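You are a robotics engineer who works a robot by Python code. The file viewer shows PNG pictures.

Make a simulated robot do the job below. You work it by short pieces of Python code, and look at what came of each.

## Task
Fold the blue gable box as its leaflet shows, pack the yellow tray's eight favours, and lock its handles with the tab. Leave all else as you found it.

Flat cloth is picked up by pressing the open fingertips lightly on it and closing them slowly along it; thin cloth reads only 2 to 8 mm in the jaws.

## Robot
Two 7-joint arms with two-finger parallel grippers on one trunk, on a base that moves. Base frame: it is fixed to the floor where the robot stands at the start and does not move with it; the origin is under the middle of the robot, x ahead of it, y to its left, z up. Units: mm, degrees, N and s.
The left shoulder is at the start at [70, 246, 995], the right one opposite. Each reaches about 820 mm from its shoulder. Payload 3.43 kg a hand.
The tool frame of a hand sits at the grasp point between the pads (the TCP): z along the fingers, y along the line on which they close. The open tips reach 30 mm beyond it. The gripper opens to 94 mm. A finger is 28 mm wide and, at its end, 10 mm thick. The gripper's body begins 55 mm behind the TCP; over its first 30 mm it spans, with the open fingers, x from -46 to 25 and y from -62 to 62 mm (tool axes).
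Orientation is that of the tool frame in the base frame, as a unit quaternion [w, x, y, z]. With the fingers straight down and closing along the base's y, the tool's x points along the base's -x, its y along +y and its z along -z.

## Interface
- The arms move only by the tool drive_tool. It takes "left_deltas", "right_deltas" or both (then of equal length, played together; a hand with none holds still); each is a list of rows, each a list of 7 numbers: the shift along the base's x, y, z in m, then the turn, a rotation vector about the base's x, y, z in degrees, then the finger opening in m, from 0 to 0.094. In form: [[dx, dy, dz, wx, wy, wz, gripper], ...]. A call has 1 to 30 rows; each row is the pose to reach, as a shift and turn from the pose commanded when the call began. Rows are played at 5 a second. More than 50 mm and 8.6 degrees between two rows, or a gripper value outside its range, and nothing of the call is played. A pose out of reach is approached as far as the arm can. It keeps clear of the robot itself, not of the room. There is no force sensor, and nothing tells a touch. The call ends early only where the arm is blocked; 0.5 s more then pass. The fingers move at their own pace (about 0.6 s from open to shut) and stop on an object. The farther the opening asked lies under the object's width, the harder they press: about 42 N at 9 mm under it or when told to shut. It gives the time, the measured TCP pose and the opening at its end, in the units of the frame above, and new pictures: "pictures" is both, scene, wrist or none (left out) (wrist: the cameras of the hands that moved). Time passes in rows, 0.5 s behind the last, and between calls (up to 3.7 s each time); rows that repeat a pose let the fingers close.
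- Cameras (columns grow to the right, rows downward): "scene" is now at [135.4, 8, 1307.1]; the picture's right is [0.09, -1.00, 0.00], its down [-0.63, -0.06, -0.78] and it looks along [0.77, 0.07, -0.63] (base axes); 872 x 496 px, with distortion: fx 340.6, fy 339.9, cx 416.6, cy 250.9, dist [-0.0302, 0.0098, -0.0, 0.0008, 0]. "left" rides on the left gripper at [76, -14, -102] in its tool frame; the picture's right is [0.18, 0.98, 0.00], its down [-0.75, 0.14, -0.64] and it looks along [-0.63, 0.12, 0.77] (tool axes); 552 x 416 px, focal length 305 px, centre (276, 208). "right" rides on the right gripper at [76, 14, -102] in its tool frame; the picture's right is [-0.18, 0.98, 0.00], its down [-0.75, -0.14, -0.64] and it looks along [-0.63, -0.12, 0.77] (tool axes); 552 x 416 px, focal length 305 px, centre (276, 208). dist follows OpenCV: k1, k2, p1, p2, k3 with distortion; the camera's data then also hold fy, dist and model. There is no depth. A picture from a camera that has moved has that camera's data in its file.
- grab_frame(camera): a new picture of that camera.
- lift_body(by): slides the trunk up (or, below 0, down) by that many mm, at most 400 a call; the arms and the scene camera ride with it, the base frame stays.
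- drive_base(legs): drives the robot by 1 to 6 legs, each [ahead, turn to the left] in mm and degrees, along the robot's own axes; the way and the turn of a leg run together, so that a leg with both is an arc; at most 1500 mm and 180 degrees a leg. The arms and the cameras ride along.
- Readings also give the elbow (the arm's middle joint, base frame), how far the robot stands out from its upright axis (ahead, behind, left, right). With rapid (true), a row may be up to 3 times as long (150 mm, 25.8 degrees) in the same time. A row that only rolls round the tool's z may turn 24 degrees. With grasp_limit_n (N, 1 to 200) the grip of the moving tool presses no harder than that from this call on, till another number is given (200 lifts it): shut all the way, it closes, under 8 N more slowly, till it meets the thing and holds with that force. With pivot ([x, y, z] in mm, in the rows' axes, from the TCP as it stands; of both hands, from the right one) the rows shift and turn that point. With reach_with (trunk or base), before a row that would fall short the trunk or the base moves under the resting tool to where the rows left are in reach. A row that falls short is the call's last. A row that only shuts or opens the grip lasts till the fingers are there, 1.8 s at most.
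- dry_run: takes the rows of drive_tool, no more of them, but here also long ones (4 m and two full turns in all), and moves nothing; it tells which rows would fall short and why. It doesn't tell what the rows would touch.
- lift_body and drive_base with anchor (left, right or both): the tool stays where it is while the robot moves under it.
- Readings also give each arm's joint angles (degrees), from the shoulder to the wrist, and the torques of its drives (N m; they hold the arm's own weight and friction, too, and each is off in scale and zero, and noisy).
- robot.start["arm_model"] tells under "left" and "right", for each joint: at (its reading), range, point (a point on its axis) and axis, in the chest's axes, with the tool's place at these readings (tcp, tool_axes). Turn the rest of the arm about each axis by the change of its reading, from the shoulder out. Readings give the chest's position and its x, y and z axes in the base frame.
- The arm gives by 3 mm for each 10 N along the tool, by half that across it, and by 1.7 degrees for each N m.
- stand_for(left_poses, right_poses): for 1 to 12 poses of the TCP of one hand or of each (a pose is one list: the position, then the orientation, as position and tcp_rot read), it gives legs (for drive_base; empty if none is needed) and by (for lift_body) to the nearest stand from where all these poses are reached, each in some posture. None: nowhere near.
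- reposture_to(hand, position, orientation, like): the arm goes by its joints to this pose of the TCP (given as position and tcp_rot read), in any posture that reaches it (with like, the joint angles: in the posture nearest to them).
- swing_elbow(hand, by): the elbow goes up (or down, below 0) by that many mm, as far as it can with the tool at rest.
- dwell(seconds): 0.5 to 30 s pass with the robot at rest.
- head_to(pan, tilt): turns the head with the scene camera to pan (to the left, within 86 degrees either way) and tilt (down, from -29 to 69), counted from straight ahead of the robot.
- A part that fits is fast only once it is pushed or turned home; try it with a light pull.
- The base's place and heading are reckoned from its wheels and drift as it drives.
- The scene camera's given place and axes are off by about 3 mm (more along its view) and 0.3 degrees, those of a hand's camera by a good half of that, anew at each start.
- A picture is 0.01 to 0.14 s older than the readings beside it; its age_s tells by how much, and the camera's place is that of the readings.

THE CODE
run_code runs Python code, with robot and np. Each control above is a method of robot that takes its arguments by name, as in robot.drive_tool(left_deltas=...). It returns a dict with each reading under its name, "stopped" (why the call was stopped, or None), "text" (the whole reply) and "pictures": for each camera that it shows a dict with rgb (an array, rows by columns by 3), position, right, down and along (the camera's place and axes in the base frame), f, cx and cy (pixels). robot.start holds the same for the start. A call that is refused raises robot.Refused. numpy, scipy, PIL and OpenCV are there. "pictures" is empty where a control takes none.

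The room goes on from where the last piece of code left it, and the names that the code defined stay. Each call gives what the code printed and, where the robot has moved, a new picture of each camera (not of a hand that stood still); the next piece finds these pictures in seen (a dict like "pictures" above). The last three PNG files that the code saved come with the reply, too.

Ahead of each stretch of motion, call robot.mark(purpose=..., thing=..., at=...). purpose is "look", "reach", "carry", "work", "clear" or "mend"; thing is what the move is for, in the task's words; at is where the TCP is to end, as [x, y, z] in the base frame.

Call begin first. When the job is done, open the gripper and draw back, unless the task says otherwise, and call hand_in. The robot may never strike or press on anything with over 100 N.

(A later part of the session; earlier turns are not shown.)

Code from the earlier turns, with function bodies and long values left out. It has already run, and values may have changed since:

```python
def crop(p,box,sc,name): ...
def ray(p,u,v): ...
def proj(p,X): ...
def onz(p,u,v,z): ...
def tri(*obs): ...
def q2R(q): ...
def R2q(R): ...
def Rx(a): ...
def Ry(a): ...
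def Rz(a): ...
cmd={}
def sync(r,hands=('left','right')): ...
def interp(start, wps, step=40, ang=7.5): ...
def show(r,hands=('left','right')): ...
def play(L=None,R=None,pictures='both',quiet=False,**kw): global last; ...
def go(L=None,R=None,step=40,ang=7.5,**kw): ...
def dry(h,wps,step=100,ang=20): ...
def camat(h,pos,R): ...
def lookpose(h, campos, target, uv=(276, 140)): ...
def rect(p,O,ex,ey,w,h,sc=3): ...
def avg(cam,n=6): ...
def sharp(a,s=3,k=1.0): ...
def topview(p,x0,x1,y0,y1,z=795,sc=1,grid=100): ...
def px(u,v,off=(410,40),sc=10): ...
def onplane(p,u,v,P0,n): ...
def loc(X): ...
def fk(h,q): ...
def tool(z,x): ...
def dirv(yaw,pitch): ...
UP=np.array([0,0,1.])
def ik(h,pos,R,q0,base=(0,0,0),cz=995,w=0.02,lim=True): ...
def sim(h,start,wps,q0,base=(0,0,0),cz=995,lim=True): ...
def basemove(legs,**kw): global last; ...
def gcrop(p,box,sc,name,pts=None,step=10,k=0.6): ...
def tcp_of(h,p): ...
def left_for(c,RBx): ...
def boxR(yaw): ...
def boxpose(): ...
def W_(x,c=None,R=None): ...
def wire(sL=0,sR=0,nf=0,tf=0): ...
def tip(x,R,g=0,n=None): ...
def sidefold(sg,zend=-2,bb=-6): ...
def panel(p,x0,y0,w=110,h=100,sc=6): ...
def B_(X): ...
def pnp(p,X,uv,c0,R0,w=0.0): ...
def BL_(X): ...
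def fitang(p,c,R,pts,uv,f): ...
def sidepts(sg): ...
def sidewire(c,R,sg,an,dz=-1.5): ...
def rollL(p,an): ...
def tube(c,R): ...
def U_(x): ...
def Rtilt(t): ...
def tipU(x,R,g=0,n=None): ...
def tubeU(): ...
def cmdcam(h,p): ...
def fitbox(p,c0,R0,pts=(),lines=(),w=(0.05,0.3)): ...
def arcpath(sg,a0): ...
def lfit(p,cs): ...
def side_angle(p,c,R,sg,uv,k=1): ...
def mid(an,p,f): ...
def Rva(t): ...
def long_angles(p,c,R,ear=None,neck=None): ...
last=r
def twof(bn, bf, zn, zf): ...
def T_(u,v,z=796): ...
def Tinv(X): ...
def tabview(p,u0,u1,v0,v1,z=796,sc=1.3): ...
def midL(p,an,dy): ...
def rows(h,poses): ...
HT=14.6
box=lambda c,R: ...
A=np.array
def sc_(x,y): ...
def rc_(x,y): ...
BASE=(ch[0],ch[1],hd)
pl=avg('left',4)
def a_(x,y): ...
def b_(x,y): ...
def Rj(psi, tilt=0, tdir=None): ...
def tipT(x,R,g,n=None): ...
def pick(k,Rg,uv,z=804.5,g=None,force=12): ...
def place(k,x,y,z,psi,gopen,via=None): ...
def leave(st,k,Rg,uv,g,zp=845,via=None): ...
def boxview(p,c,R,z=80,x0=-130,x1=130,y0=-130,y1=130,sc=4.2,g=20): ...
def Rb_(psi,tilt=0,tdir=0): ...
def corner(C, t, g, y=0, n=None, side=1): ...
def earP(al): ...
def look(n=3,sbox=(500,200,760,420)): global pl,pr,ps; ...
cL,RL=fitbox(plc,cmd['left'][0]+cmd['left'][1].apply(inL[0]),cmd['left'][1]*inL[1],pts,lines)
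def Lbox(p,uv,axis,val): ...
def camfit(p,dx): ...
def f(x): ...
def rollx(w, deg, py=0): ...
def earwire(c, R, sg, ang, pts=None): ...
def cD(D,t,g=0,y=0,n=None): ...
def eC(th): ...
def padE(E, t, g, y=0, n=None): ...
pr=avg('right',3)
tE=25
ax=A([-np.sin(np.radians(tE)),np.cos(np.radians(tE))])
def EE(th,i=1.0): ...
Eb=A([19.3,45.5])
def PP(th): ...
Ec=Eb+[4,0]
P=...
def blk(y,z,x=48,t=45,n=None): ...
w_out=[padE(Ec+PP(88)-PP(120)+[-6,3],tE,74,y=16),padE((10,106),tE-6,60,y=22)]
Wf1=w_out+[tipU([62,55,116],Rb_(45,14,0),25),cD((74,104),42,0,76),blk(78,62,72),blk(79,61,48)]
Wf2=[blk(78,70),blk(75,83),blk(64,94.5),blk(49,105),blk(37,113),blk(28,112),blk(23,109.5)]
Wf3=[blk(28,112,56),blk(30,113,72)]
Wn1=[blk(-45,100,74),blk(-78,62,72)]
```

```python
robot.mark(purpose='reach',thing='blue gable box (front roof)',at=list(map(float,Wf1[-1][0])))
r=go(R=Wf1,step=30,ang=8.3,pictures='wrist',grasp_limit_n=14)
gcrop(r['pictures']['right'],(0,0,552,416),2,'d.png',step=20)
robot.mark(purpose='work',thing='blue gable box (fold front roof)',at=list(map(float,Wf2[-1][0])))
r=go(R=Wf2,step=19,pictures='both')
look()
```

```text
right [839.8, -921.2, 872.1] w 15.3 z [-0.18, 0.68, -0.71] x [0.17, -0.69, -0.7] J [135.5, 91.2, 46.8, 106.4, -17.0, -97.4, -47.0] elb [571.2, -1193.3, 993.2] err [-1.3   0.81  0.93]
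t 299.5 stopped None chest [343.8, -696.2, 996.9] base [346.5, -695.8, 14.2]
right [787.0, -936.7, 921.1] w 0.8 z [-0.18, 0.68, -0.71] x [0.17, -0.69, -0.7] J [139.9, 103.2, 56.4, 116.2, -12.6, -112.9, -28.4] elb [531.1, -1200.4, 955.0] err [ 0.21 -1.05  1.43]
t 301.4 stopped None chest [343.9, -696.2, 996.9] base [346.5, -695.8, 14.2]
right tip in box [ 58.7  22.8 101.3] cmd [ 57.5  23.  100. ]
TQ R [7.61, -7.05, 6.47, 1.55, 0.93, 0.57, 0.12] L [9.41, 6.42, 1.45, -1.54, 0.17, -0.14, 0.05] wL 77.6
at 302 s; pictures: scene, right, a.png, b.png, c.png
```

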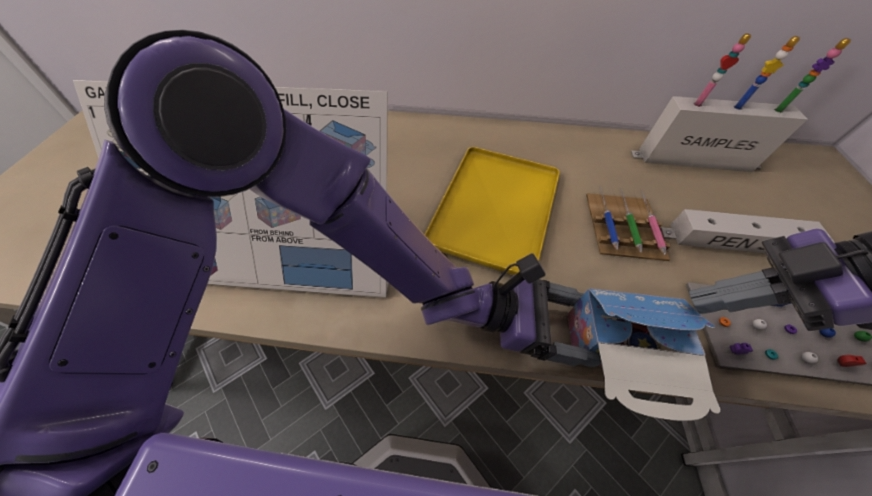

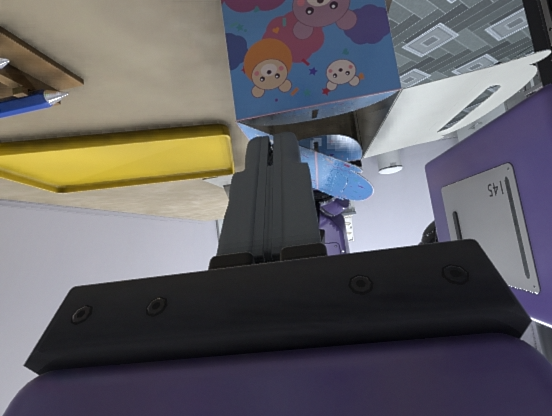

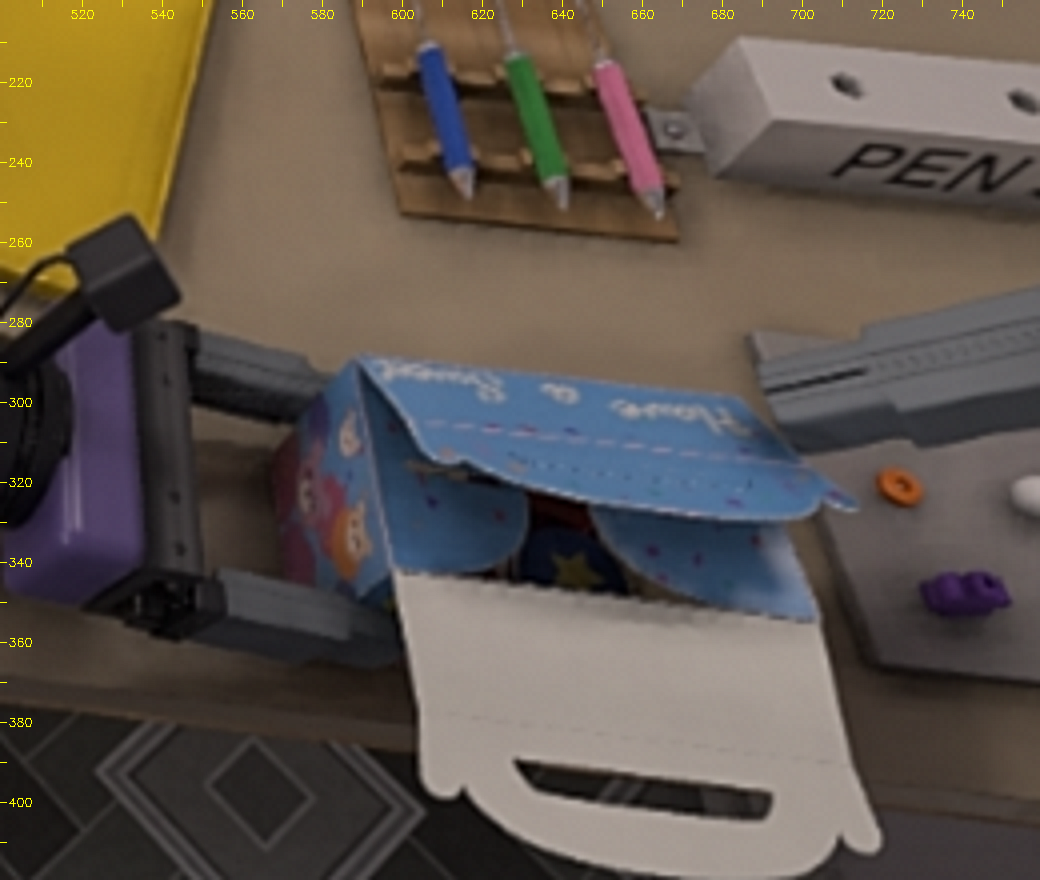

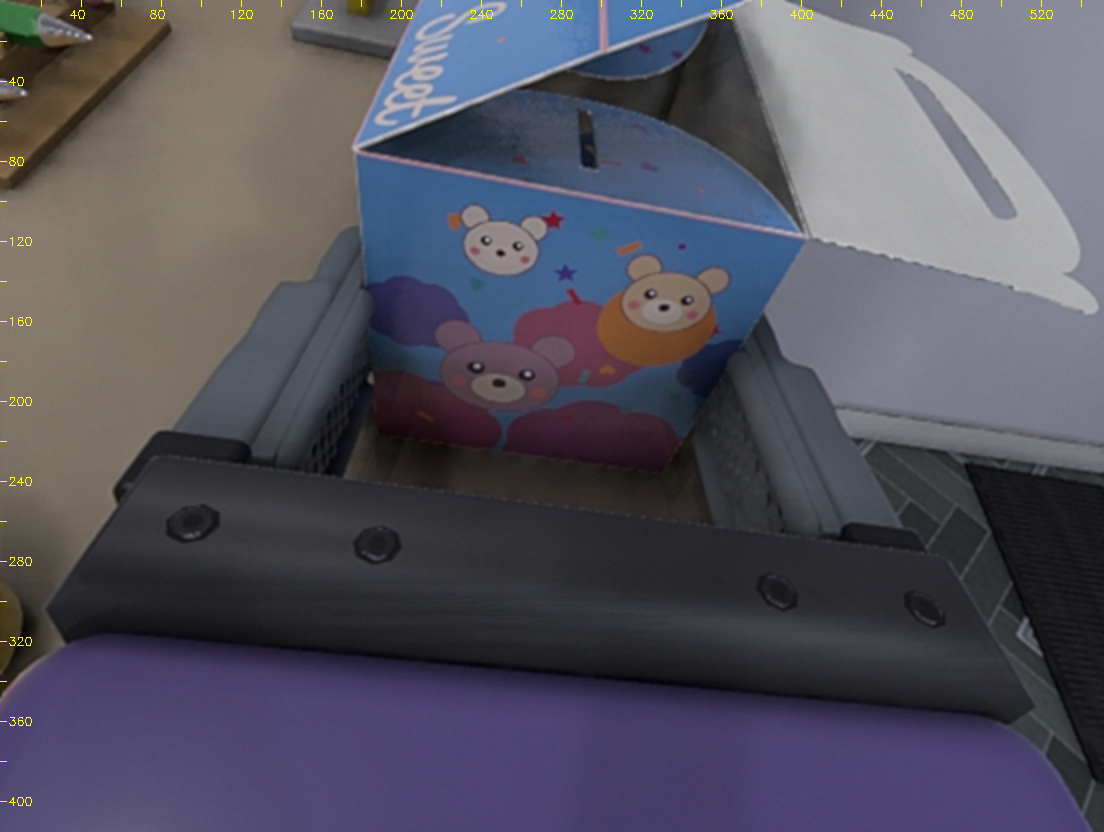

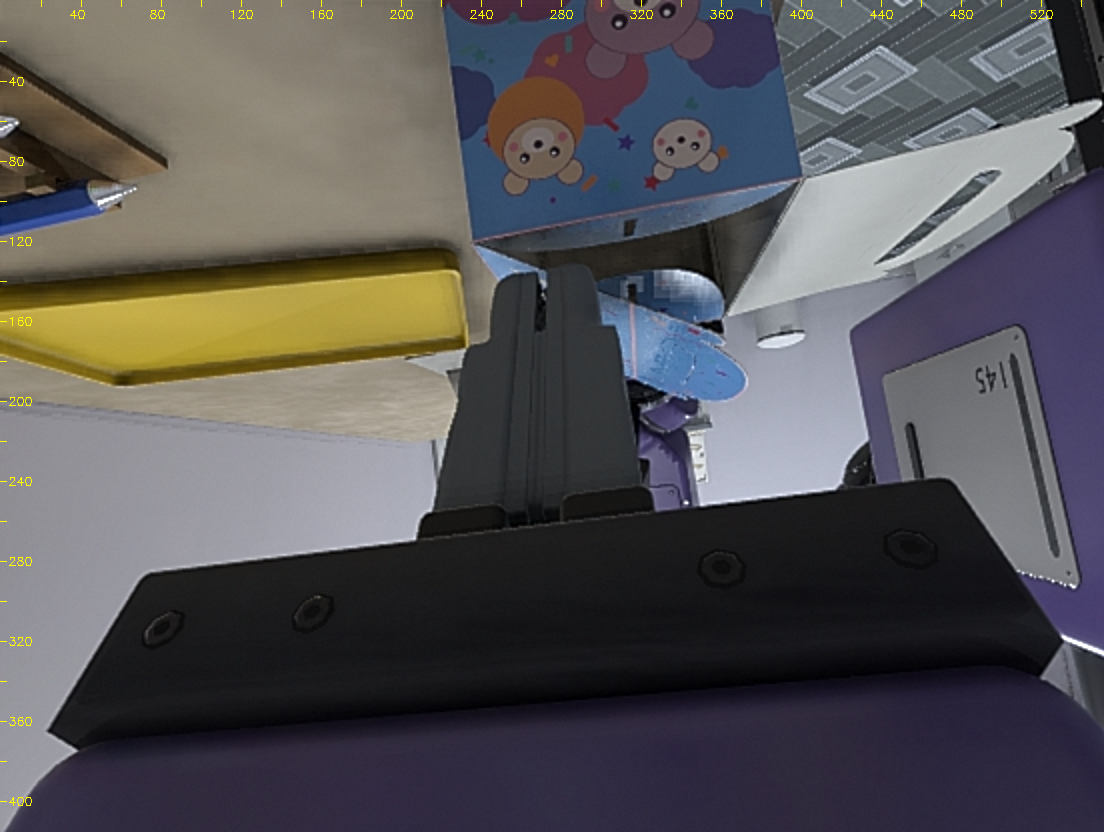

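```python
robot.mark(purpose='reach',thing='blue gable box (back roof)',at=list(map(float,blk(-79,61,48)[0])))
r=go(R=[blk(30,113,52),blk(38,114,62),blk(34,112,74),blk(-45,96,75),blk(-77,63,72)],step=30,ang=8.3)
look()
```

```text
right [697.2, -983.6, 875.5] w 0.8 z [-0.18, 0.69, -0.71] x [0.17, -0.69, -0.71] J [131.3, 127.8, 66.7, 129.1, -8.5, -130.8, -22.5] elb [429.7, -1180.0, 884.3] err [ 1.55 -0.31  2.33]
t 303.7 stopped None chest [343.8, -696.1, 996.9] base [346.5, -695.8, 14.2]
right tip in box [ 82.2 -75.7  55.8] cmd [ 81.5 -77.   53.5]
TQ R [2.47, -6.11, 5.19, 2.16, 0.64, 0.5, 0.04] L [10.09, 5.57, 1.52, -1.41, 0.2, -0.1, 0.03] wL 77.6
at 304 s; pictures: scene, right, a.png, b.png, c.png
```

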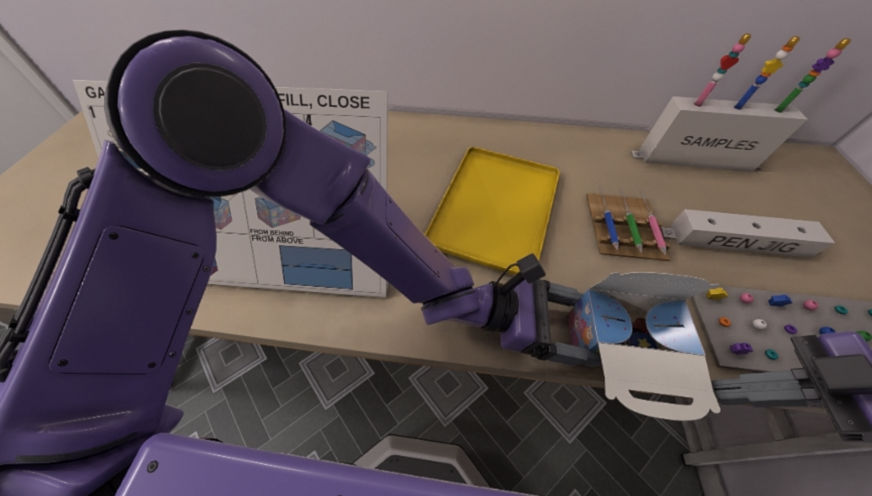

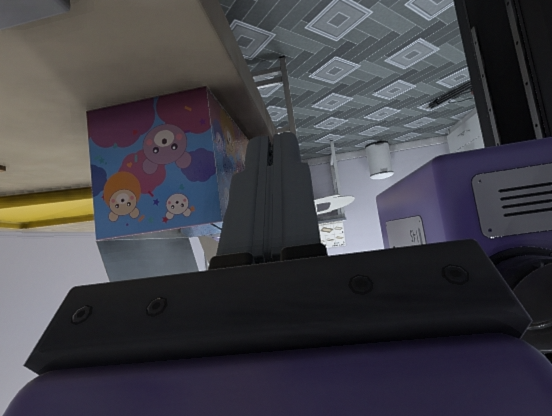

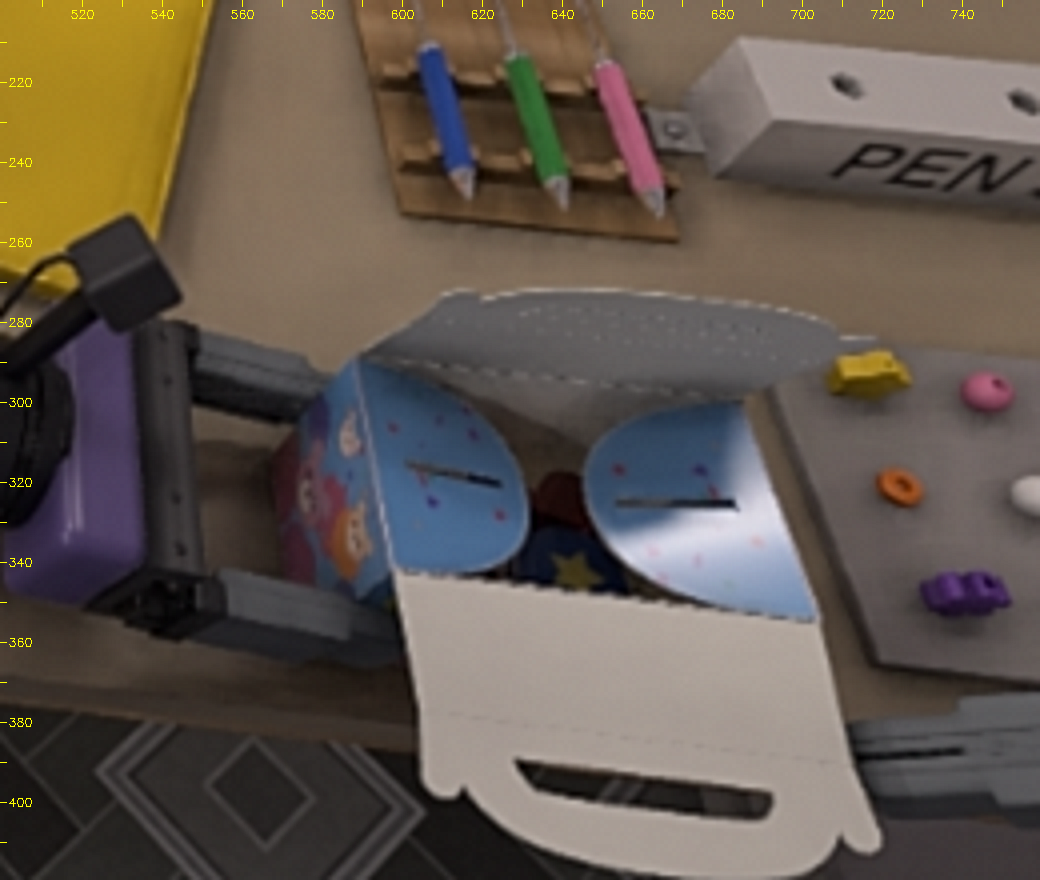

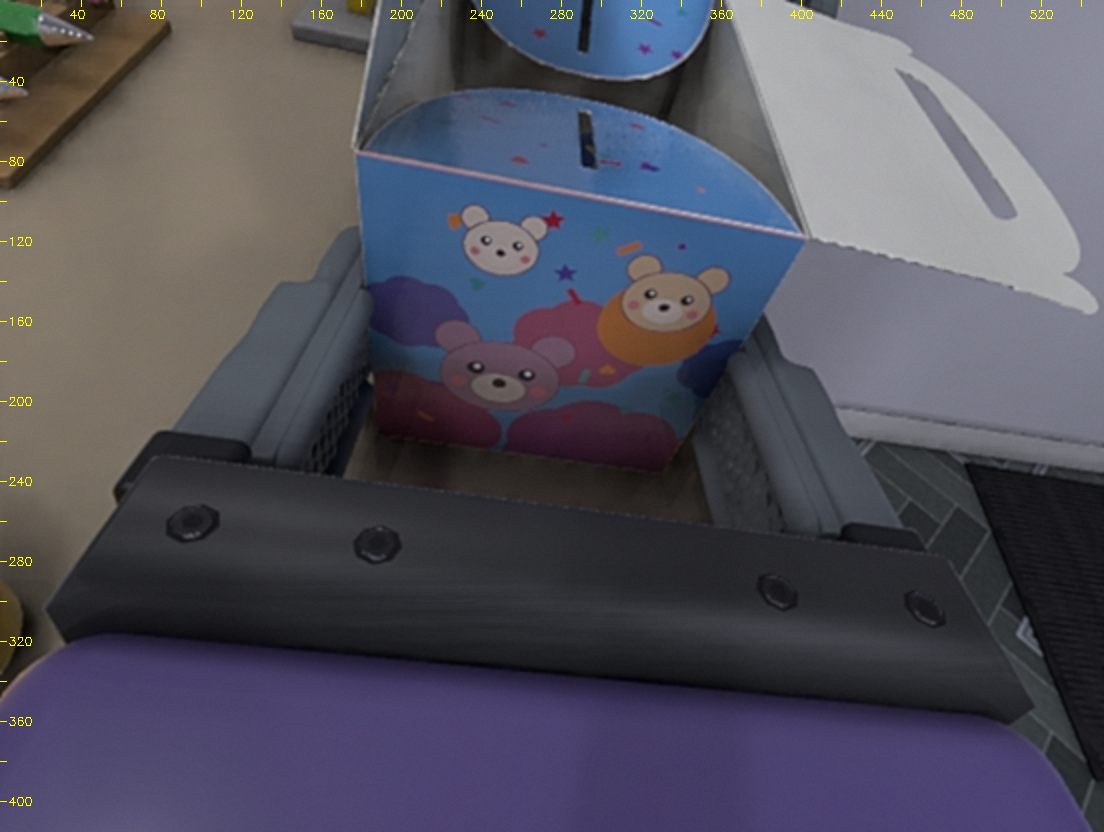

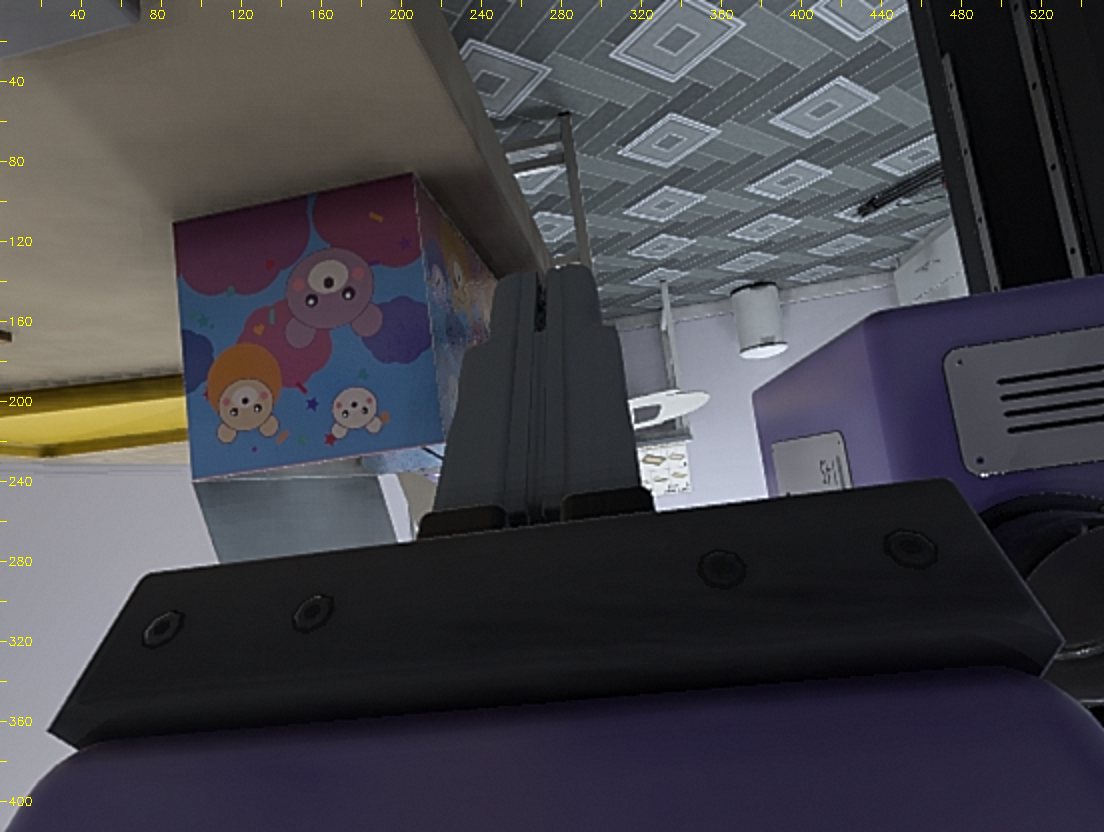

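```python
plc=cmdcam('left',pl)
W2=38.4
pts=[(A([-64.8,W2+.3,0.]),A([187.7,215.8])),(A([-64.8,-W2-.3,0.]),A([332,234.3])),(A([-64.6,W2,80]),A([178,74.5])),(A([-64.6,-W2,80]),A([402.3,118]))]
lines=[(A([-65,-W2+.6,80.]),A([0,-W2+.6,80.]),A([363,1.]))]
cL,RL=fitbox(plc,cL,RL,pts,lines,w=(0.03,0.6))
for an in (90,95,100,105,110,115,120): print(an,'R',np.round(proj(plc,earwire(cL,RL,1,an,[[46.2,0],[53.5,0]])),1).tolist(),'L',np.round(proj(plc,earwire(cL,RL,-1,an,[[12.6,0],[46.2,0]])),1).tolist())
gcrop(plc,(160,0,420,130),4.6,'a.png',pts=[earwire(cL,RL,1,105),earwire(cL,RL,-1,100)])
```

```text
shift [-0.78  1.02  3.16] turn [ 0.4  -0.77  0.42] res [ 1.07  0.15 -1.89  0.69 -0.08  0.32  0.41 -0.83 -0.25]
90 R [[296.0, -0.5], [296.0, 5.4]] L [[295.5, 76.1], [295.8, 33.2]]
95 R [[294.2, 8.3], [293.8, 15.7]] L [[294.8, 79.0], [293.6, 43.0]]
100 R [[292.4, 16.4], [291.7, 25.1]] L [[294.1, 82.0], [291.6, 52.6]]
105 R [[290.8, 23.7], [289.8, 33.5]] L [[293.5, 85.0], [289.7, 62.1]]
110 R [[289.3, 30.2], [288.1, 40.9]] L [[292.8, 88.1], [287.8, 71.5]]
115 R [[287.9, 36.0], [286.5, 47.3]] L [[292.2, 91.2], [286.1, 80.8]]
120 R [[286.6, 40.9], [285.0, 52.8]] L [[291.6, 94.3], [284.5, 89.8]]
at 304 s; pictures: a.png
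```

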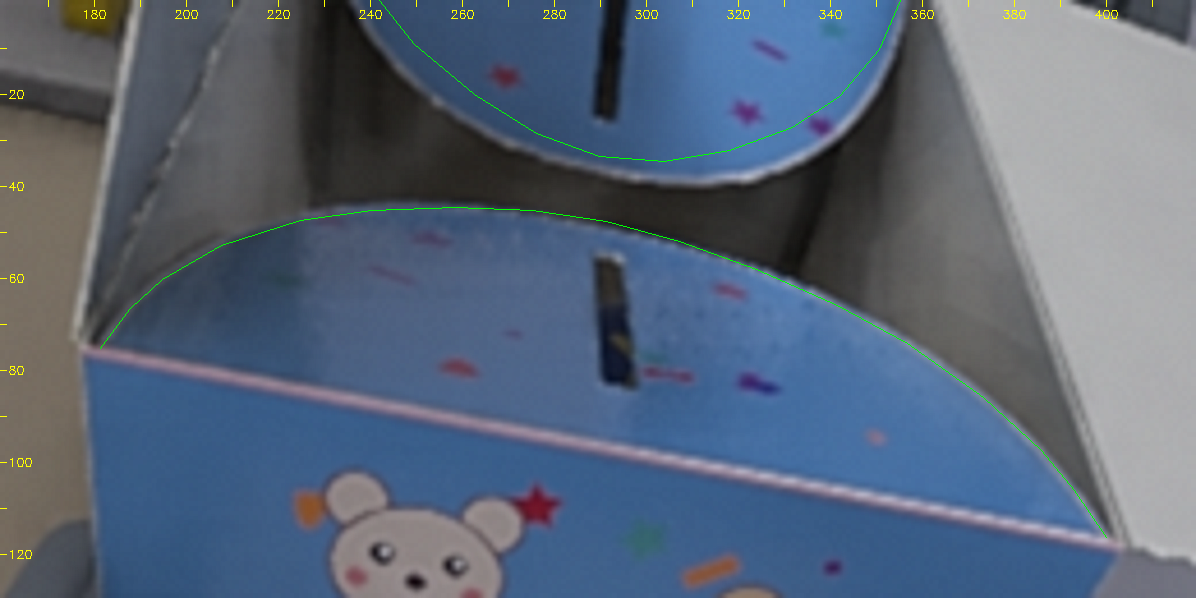

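```python
Wn2=[blk(-79,60,60),blk(-79,60,48),blk(-78,70),blk(-75,83),blk(-64,94.5),blk(-49,104),blk(-37,113),blk(-30,113),blk(-25.5,111.5)]
robot.mark(purpose='work',thing='blue gable box (fold back roof)',at=list(map(float,Wn2[-1][0])))
r=go(R=Wn2,step=19,pictures='scene')
gcrop(r['pictures']['scene'],(500,200,760,420),4,'d.png')
robot.mark(purpose='clear',thing='blue gable box (back roof)',at=list(map(float,blk(-30,120,80,40)[0])))
r=go(R=[blk(-32,114,52),blk(-40,115,62),blk(-36,117,75),cD((82,124),40,30,-20)],step=30)
look()
```

```text
right [738.7, -946.7, 924.6] w 0.6 z [-0.18, 0.68, -0.71] x [0.17, -0.69, -0.7] J [135.3, 112.7, 65.5, 124.4, -8.7, -120.5, -21.1] elb [492.2, -1198.2, 925.9] err [-1.05  0.77  2.93]
t 305.8 stopped None chest [343.8, -696.2, 996.9] base [346.5, -695.8, 14.2]
right [752.6, -976.6, 939.0] w 29.6 z [-0.16, 0.62, -0.77] x [0.18, -0.74, -0.64] J [133.4, 109.6, 70.6, 119.5, -5.4, -128.1, -18.1] elb [499.4, -1203.8, 938.1] err [-0.49  1.4   2.2 ]
t 307.4 stopped None chest [343.8, -696.1, 996.9] base [346.5, -695.8, 14.2]
right tip in box [ 90.8 -20.3 117.5] cmd [ 92.3 -20.  115.3]
TQ R [6.47, -6.2, 5.99, 0.85, 0.51, 0.58, 0.03] L [9.53, 5.54, 1.62, -1.63, 0.16, -0.22, 0.04] wL 77.6
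at 307 s; pictures: scene, right, a.png, b.png, c.png
```

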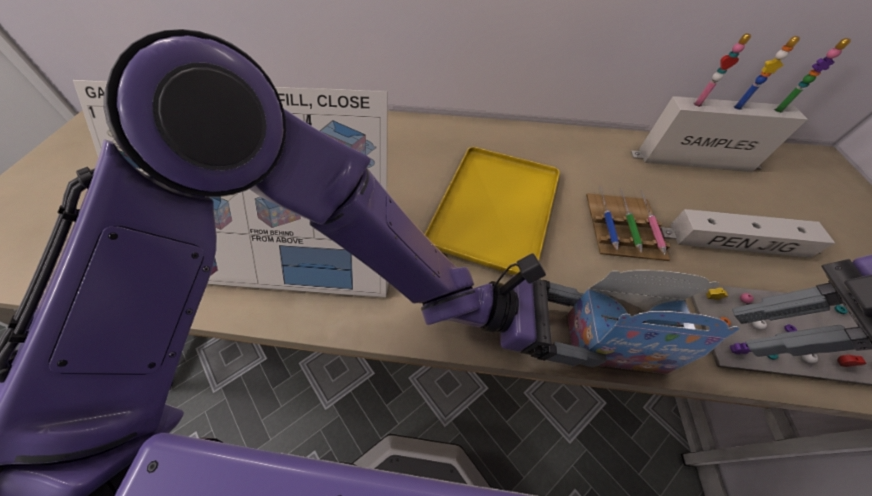

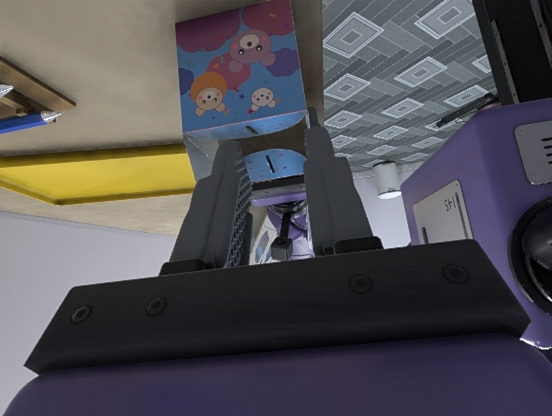

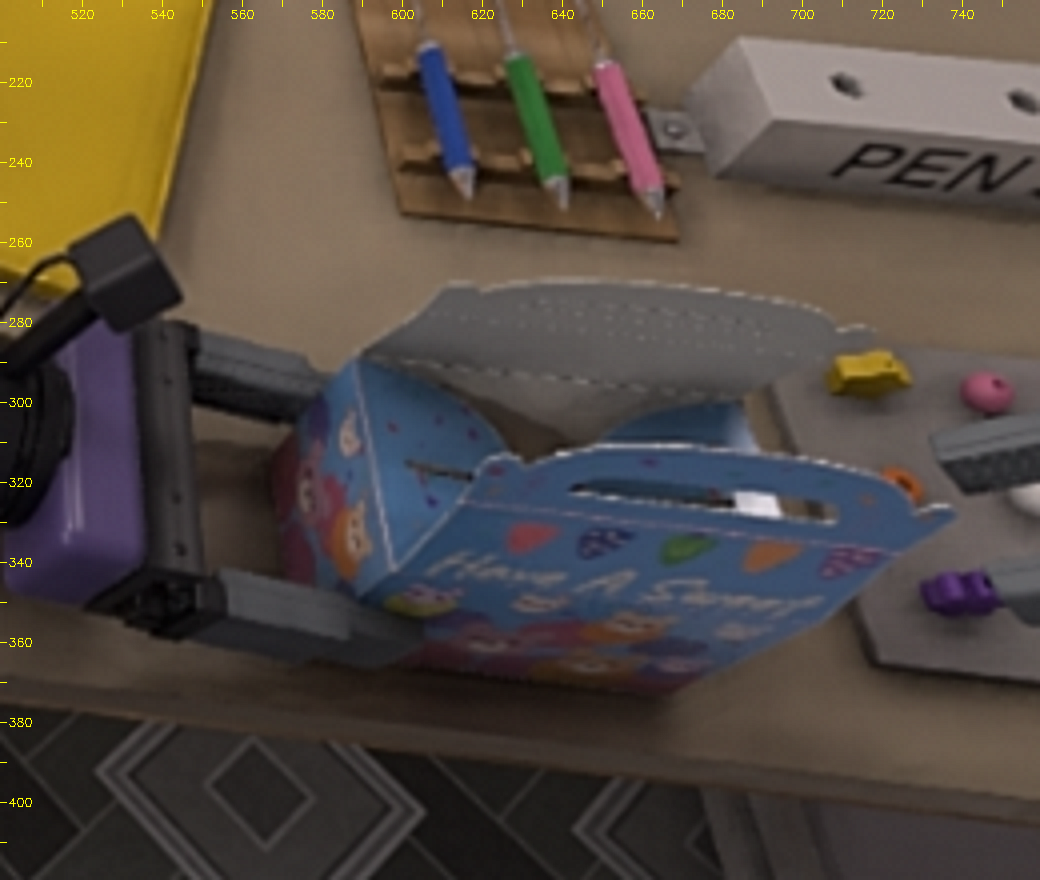

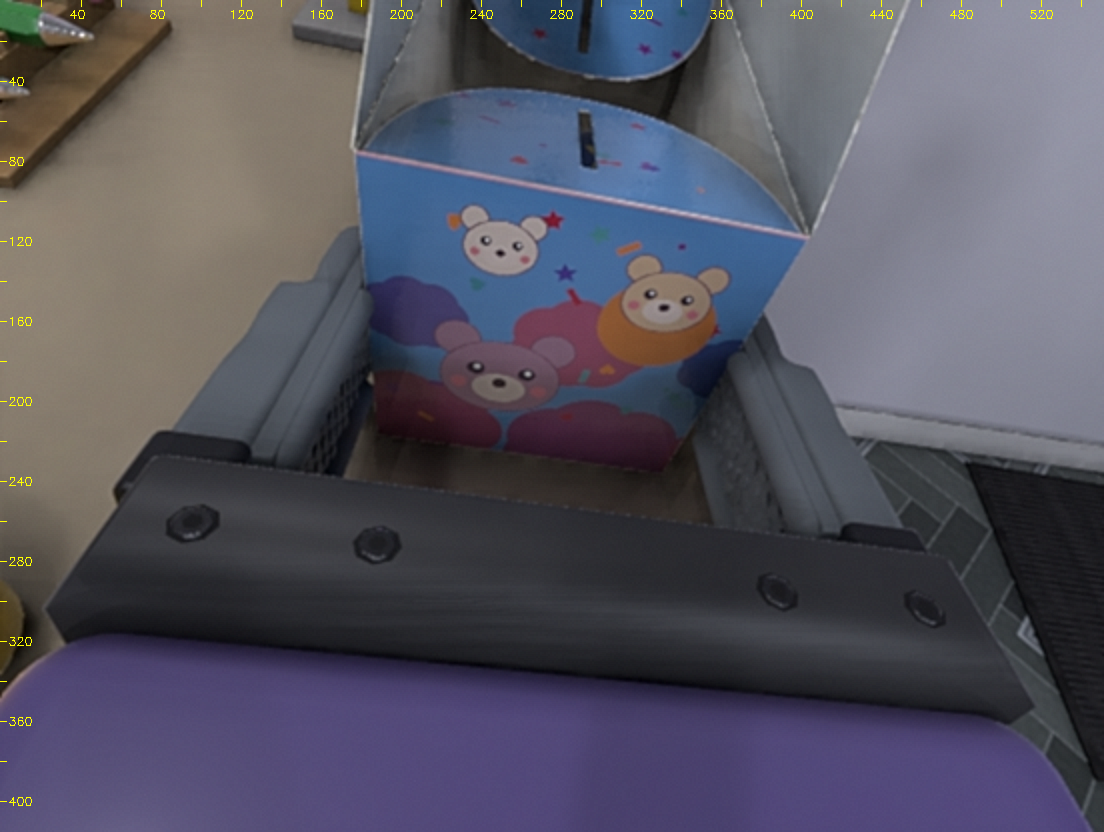

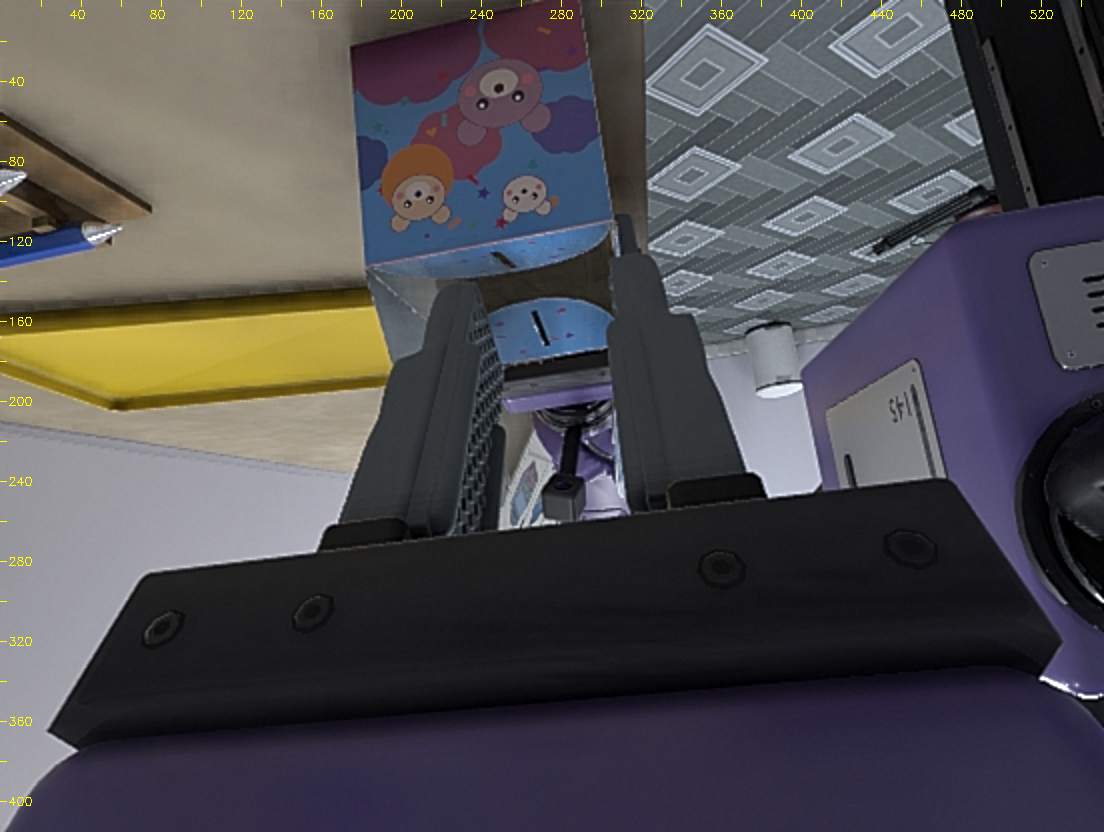

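```python
pL0,RL0=cmd['left'][0].copy(),cmd['left'][1]
tb=RL.inv().apply(pL0-cL);print('left TCP in box (left cam)',tb)
RLb=boxR(HT)
def LP(dx,dz,pitch,g,dy=0):
    return (pL0+RLb.apply([dx,dy,dz]),tool(dirv(HT-90,pitch),UP),g)
Lw=[LP(0,0,13,94),LP(0,8,13,94),LP(3,42,8,94),LP(6,72,3,94),LP(7,76,3,92)]+[LP(7,76,3,g) for g in(76,60,45,32,22,14,8,0,0)]
Rw=[cD((86,128),34,55,-8),cD((84,132),28,72,0)]
print(robot.dry_run(left_deltas=rows('left',Lw))['text'])
robot.mark(purpose='work',thing='blue gable box (bring handles together)',at=list(map(float,Lw[-1][0])))
r=play(L=Lw,R=interp(cmd['right'],Rw,8,3),grasp_limit_n=10)
look()
```

```text
left TCP in box (left cam) [-74.27  -2.39  38.7 ]
every row is in reach
left [726.8, -802.0, 915.7] w 1.8 z [0.25, -0.97, -0.06] x [0.01, -0.06, 1.0] J [132.6, -2.4, 46.4, 116.8, 132.9, -56.0, 19.5] elb [576.5, -416.5, 1178.0] err [-1.96 -1.01 -1.89]
right [773.3, -971.3, 952.4] w 71.8 z [-0.12, 0.46, -0.88] x [0.21, -0.86, -0.47] J [133.0, 101.0, 73.4, 118.4, -9.0, -131.7, -11.9] elb [533.0, -1199.8, 970.4] err [1.21 0.26 1.75]
t 315.8 stopped None chest [344.1, -696.2, 996.6] base [346.5, -695.8, 14.2]
right tip in box [ 95.9   1.1 127.4] cmd [ 95.9   0.  125.7]
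TQ R [7.59, -6.23, 5.95, -0.46, 0.37, 0.45, 0.07] L [11.43, 7.69, 3.71, -2.99, 0.15, -0.93, 0.11] wL 1.8
at 316 s; pictures: scene, right, left, a.png, b.png, c.png
```

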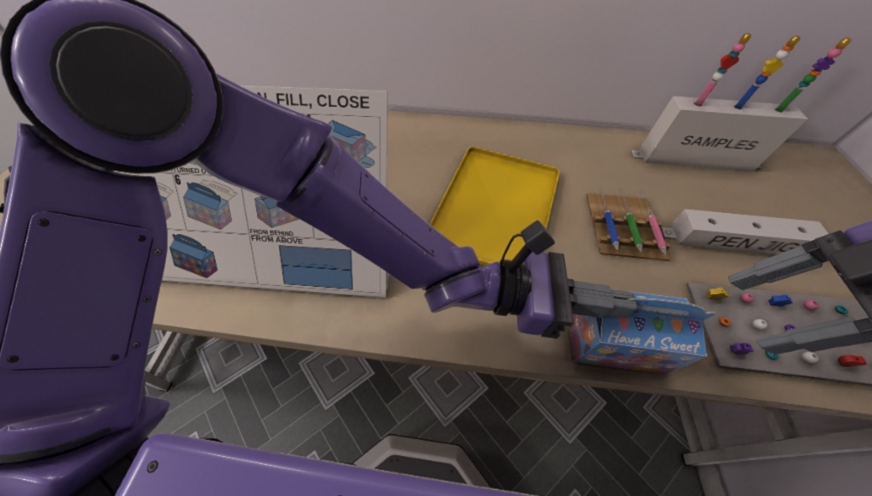

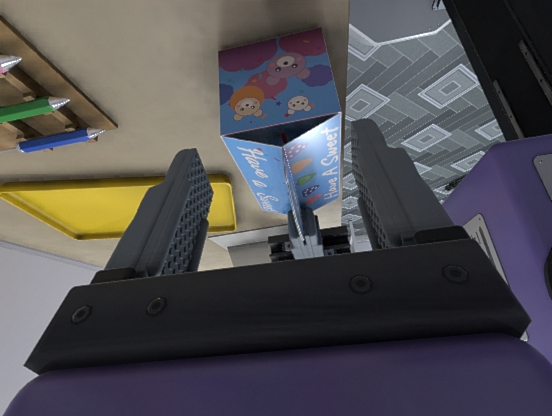

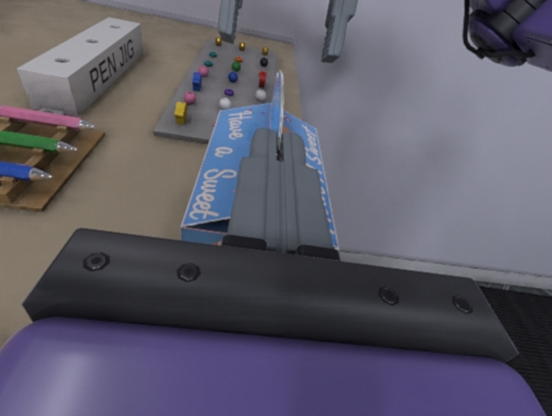

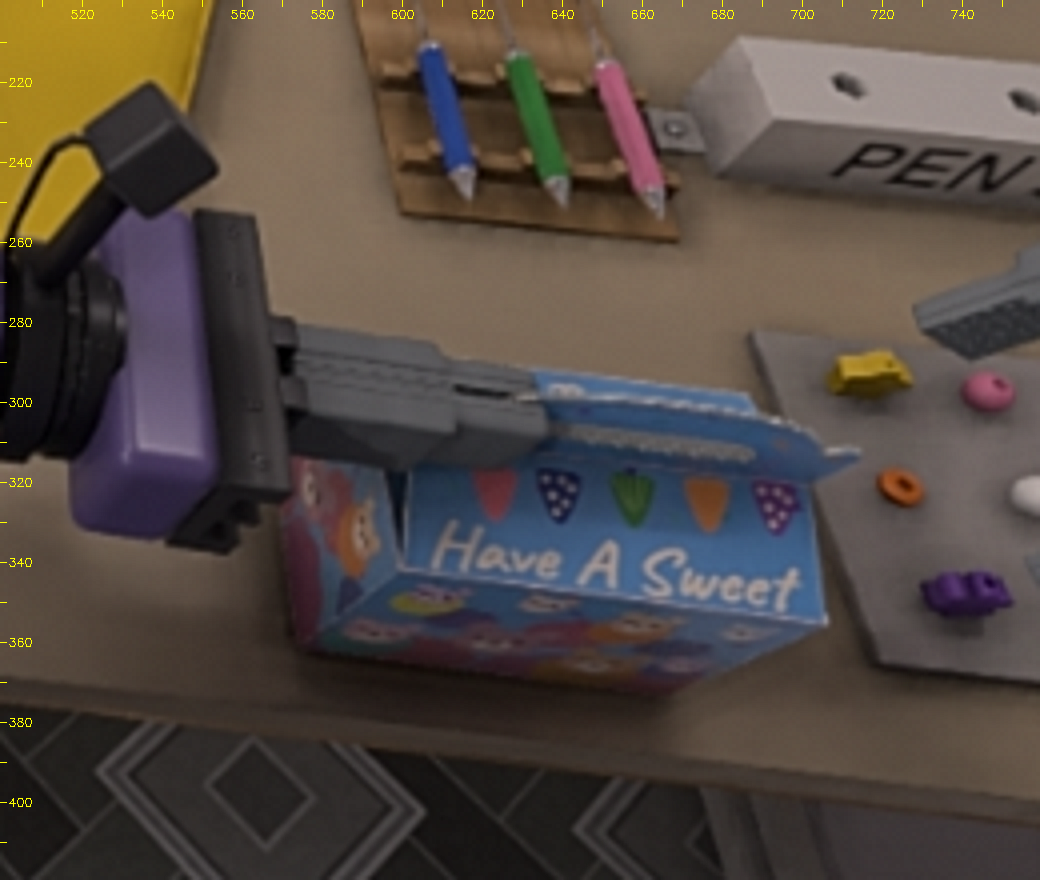

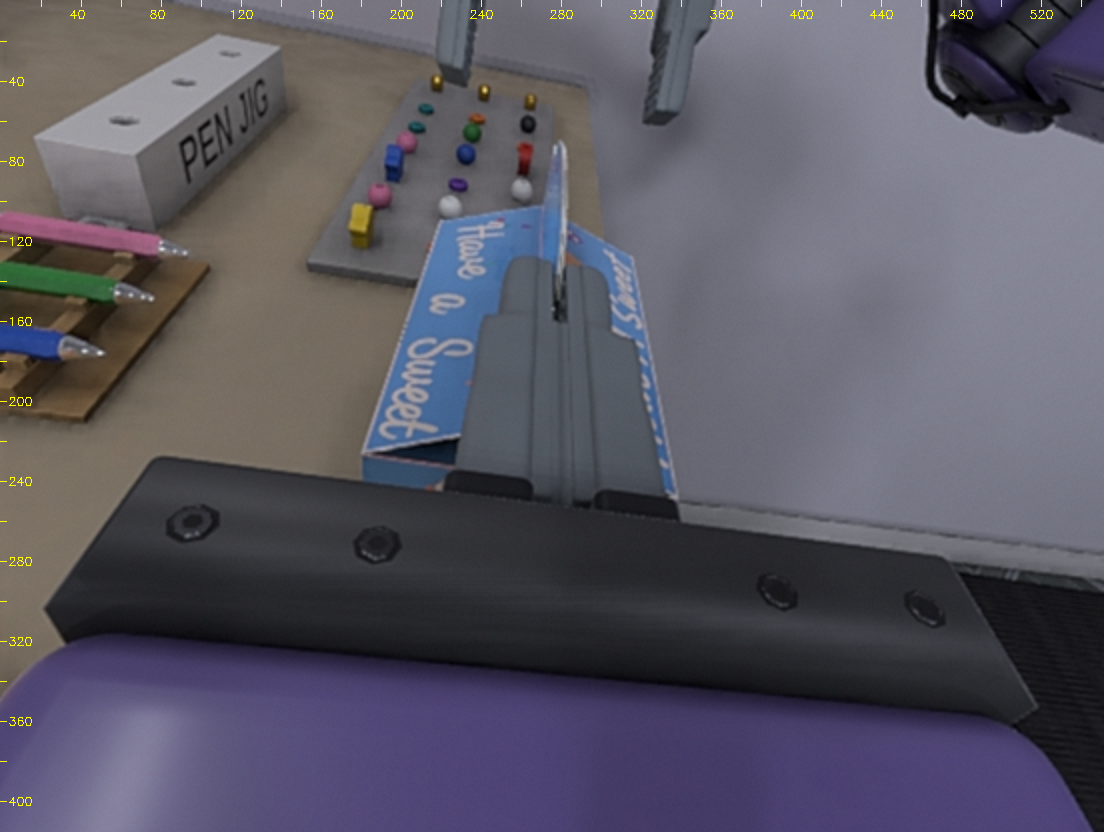

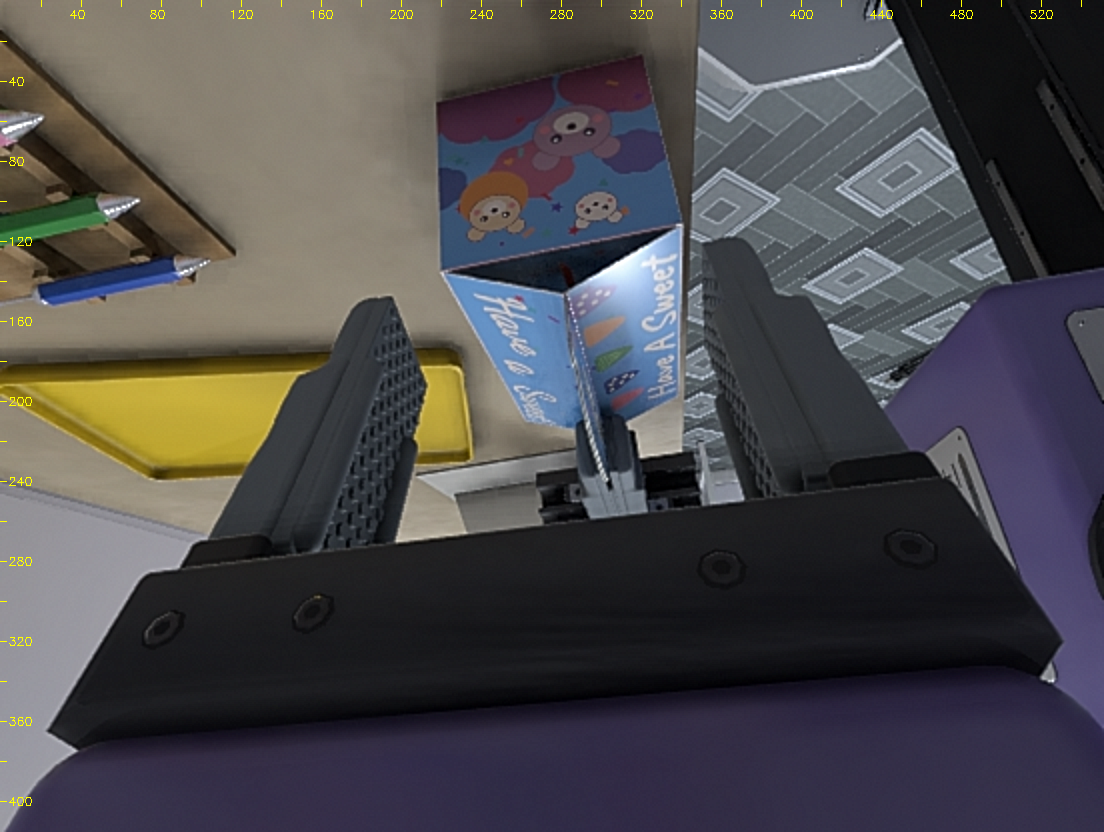

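```python
pr=avg('right',8);pl=avg('left',8);ps=avg('scene',8);R80=pr;L80=pl;S80=ps
gcrop(pr,(205,15,355,260),4.2,'a.png')
gcrop(pl,(170,55,350,260),5,'b.png')
gcrop(ps,(570,275,725,380),7.5,'c.png')
```

```text
at 316 s; pictures: a.png, b.png, c.png
```

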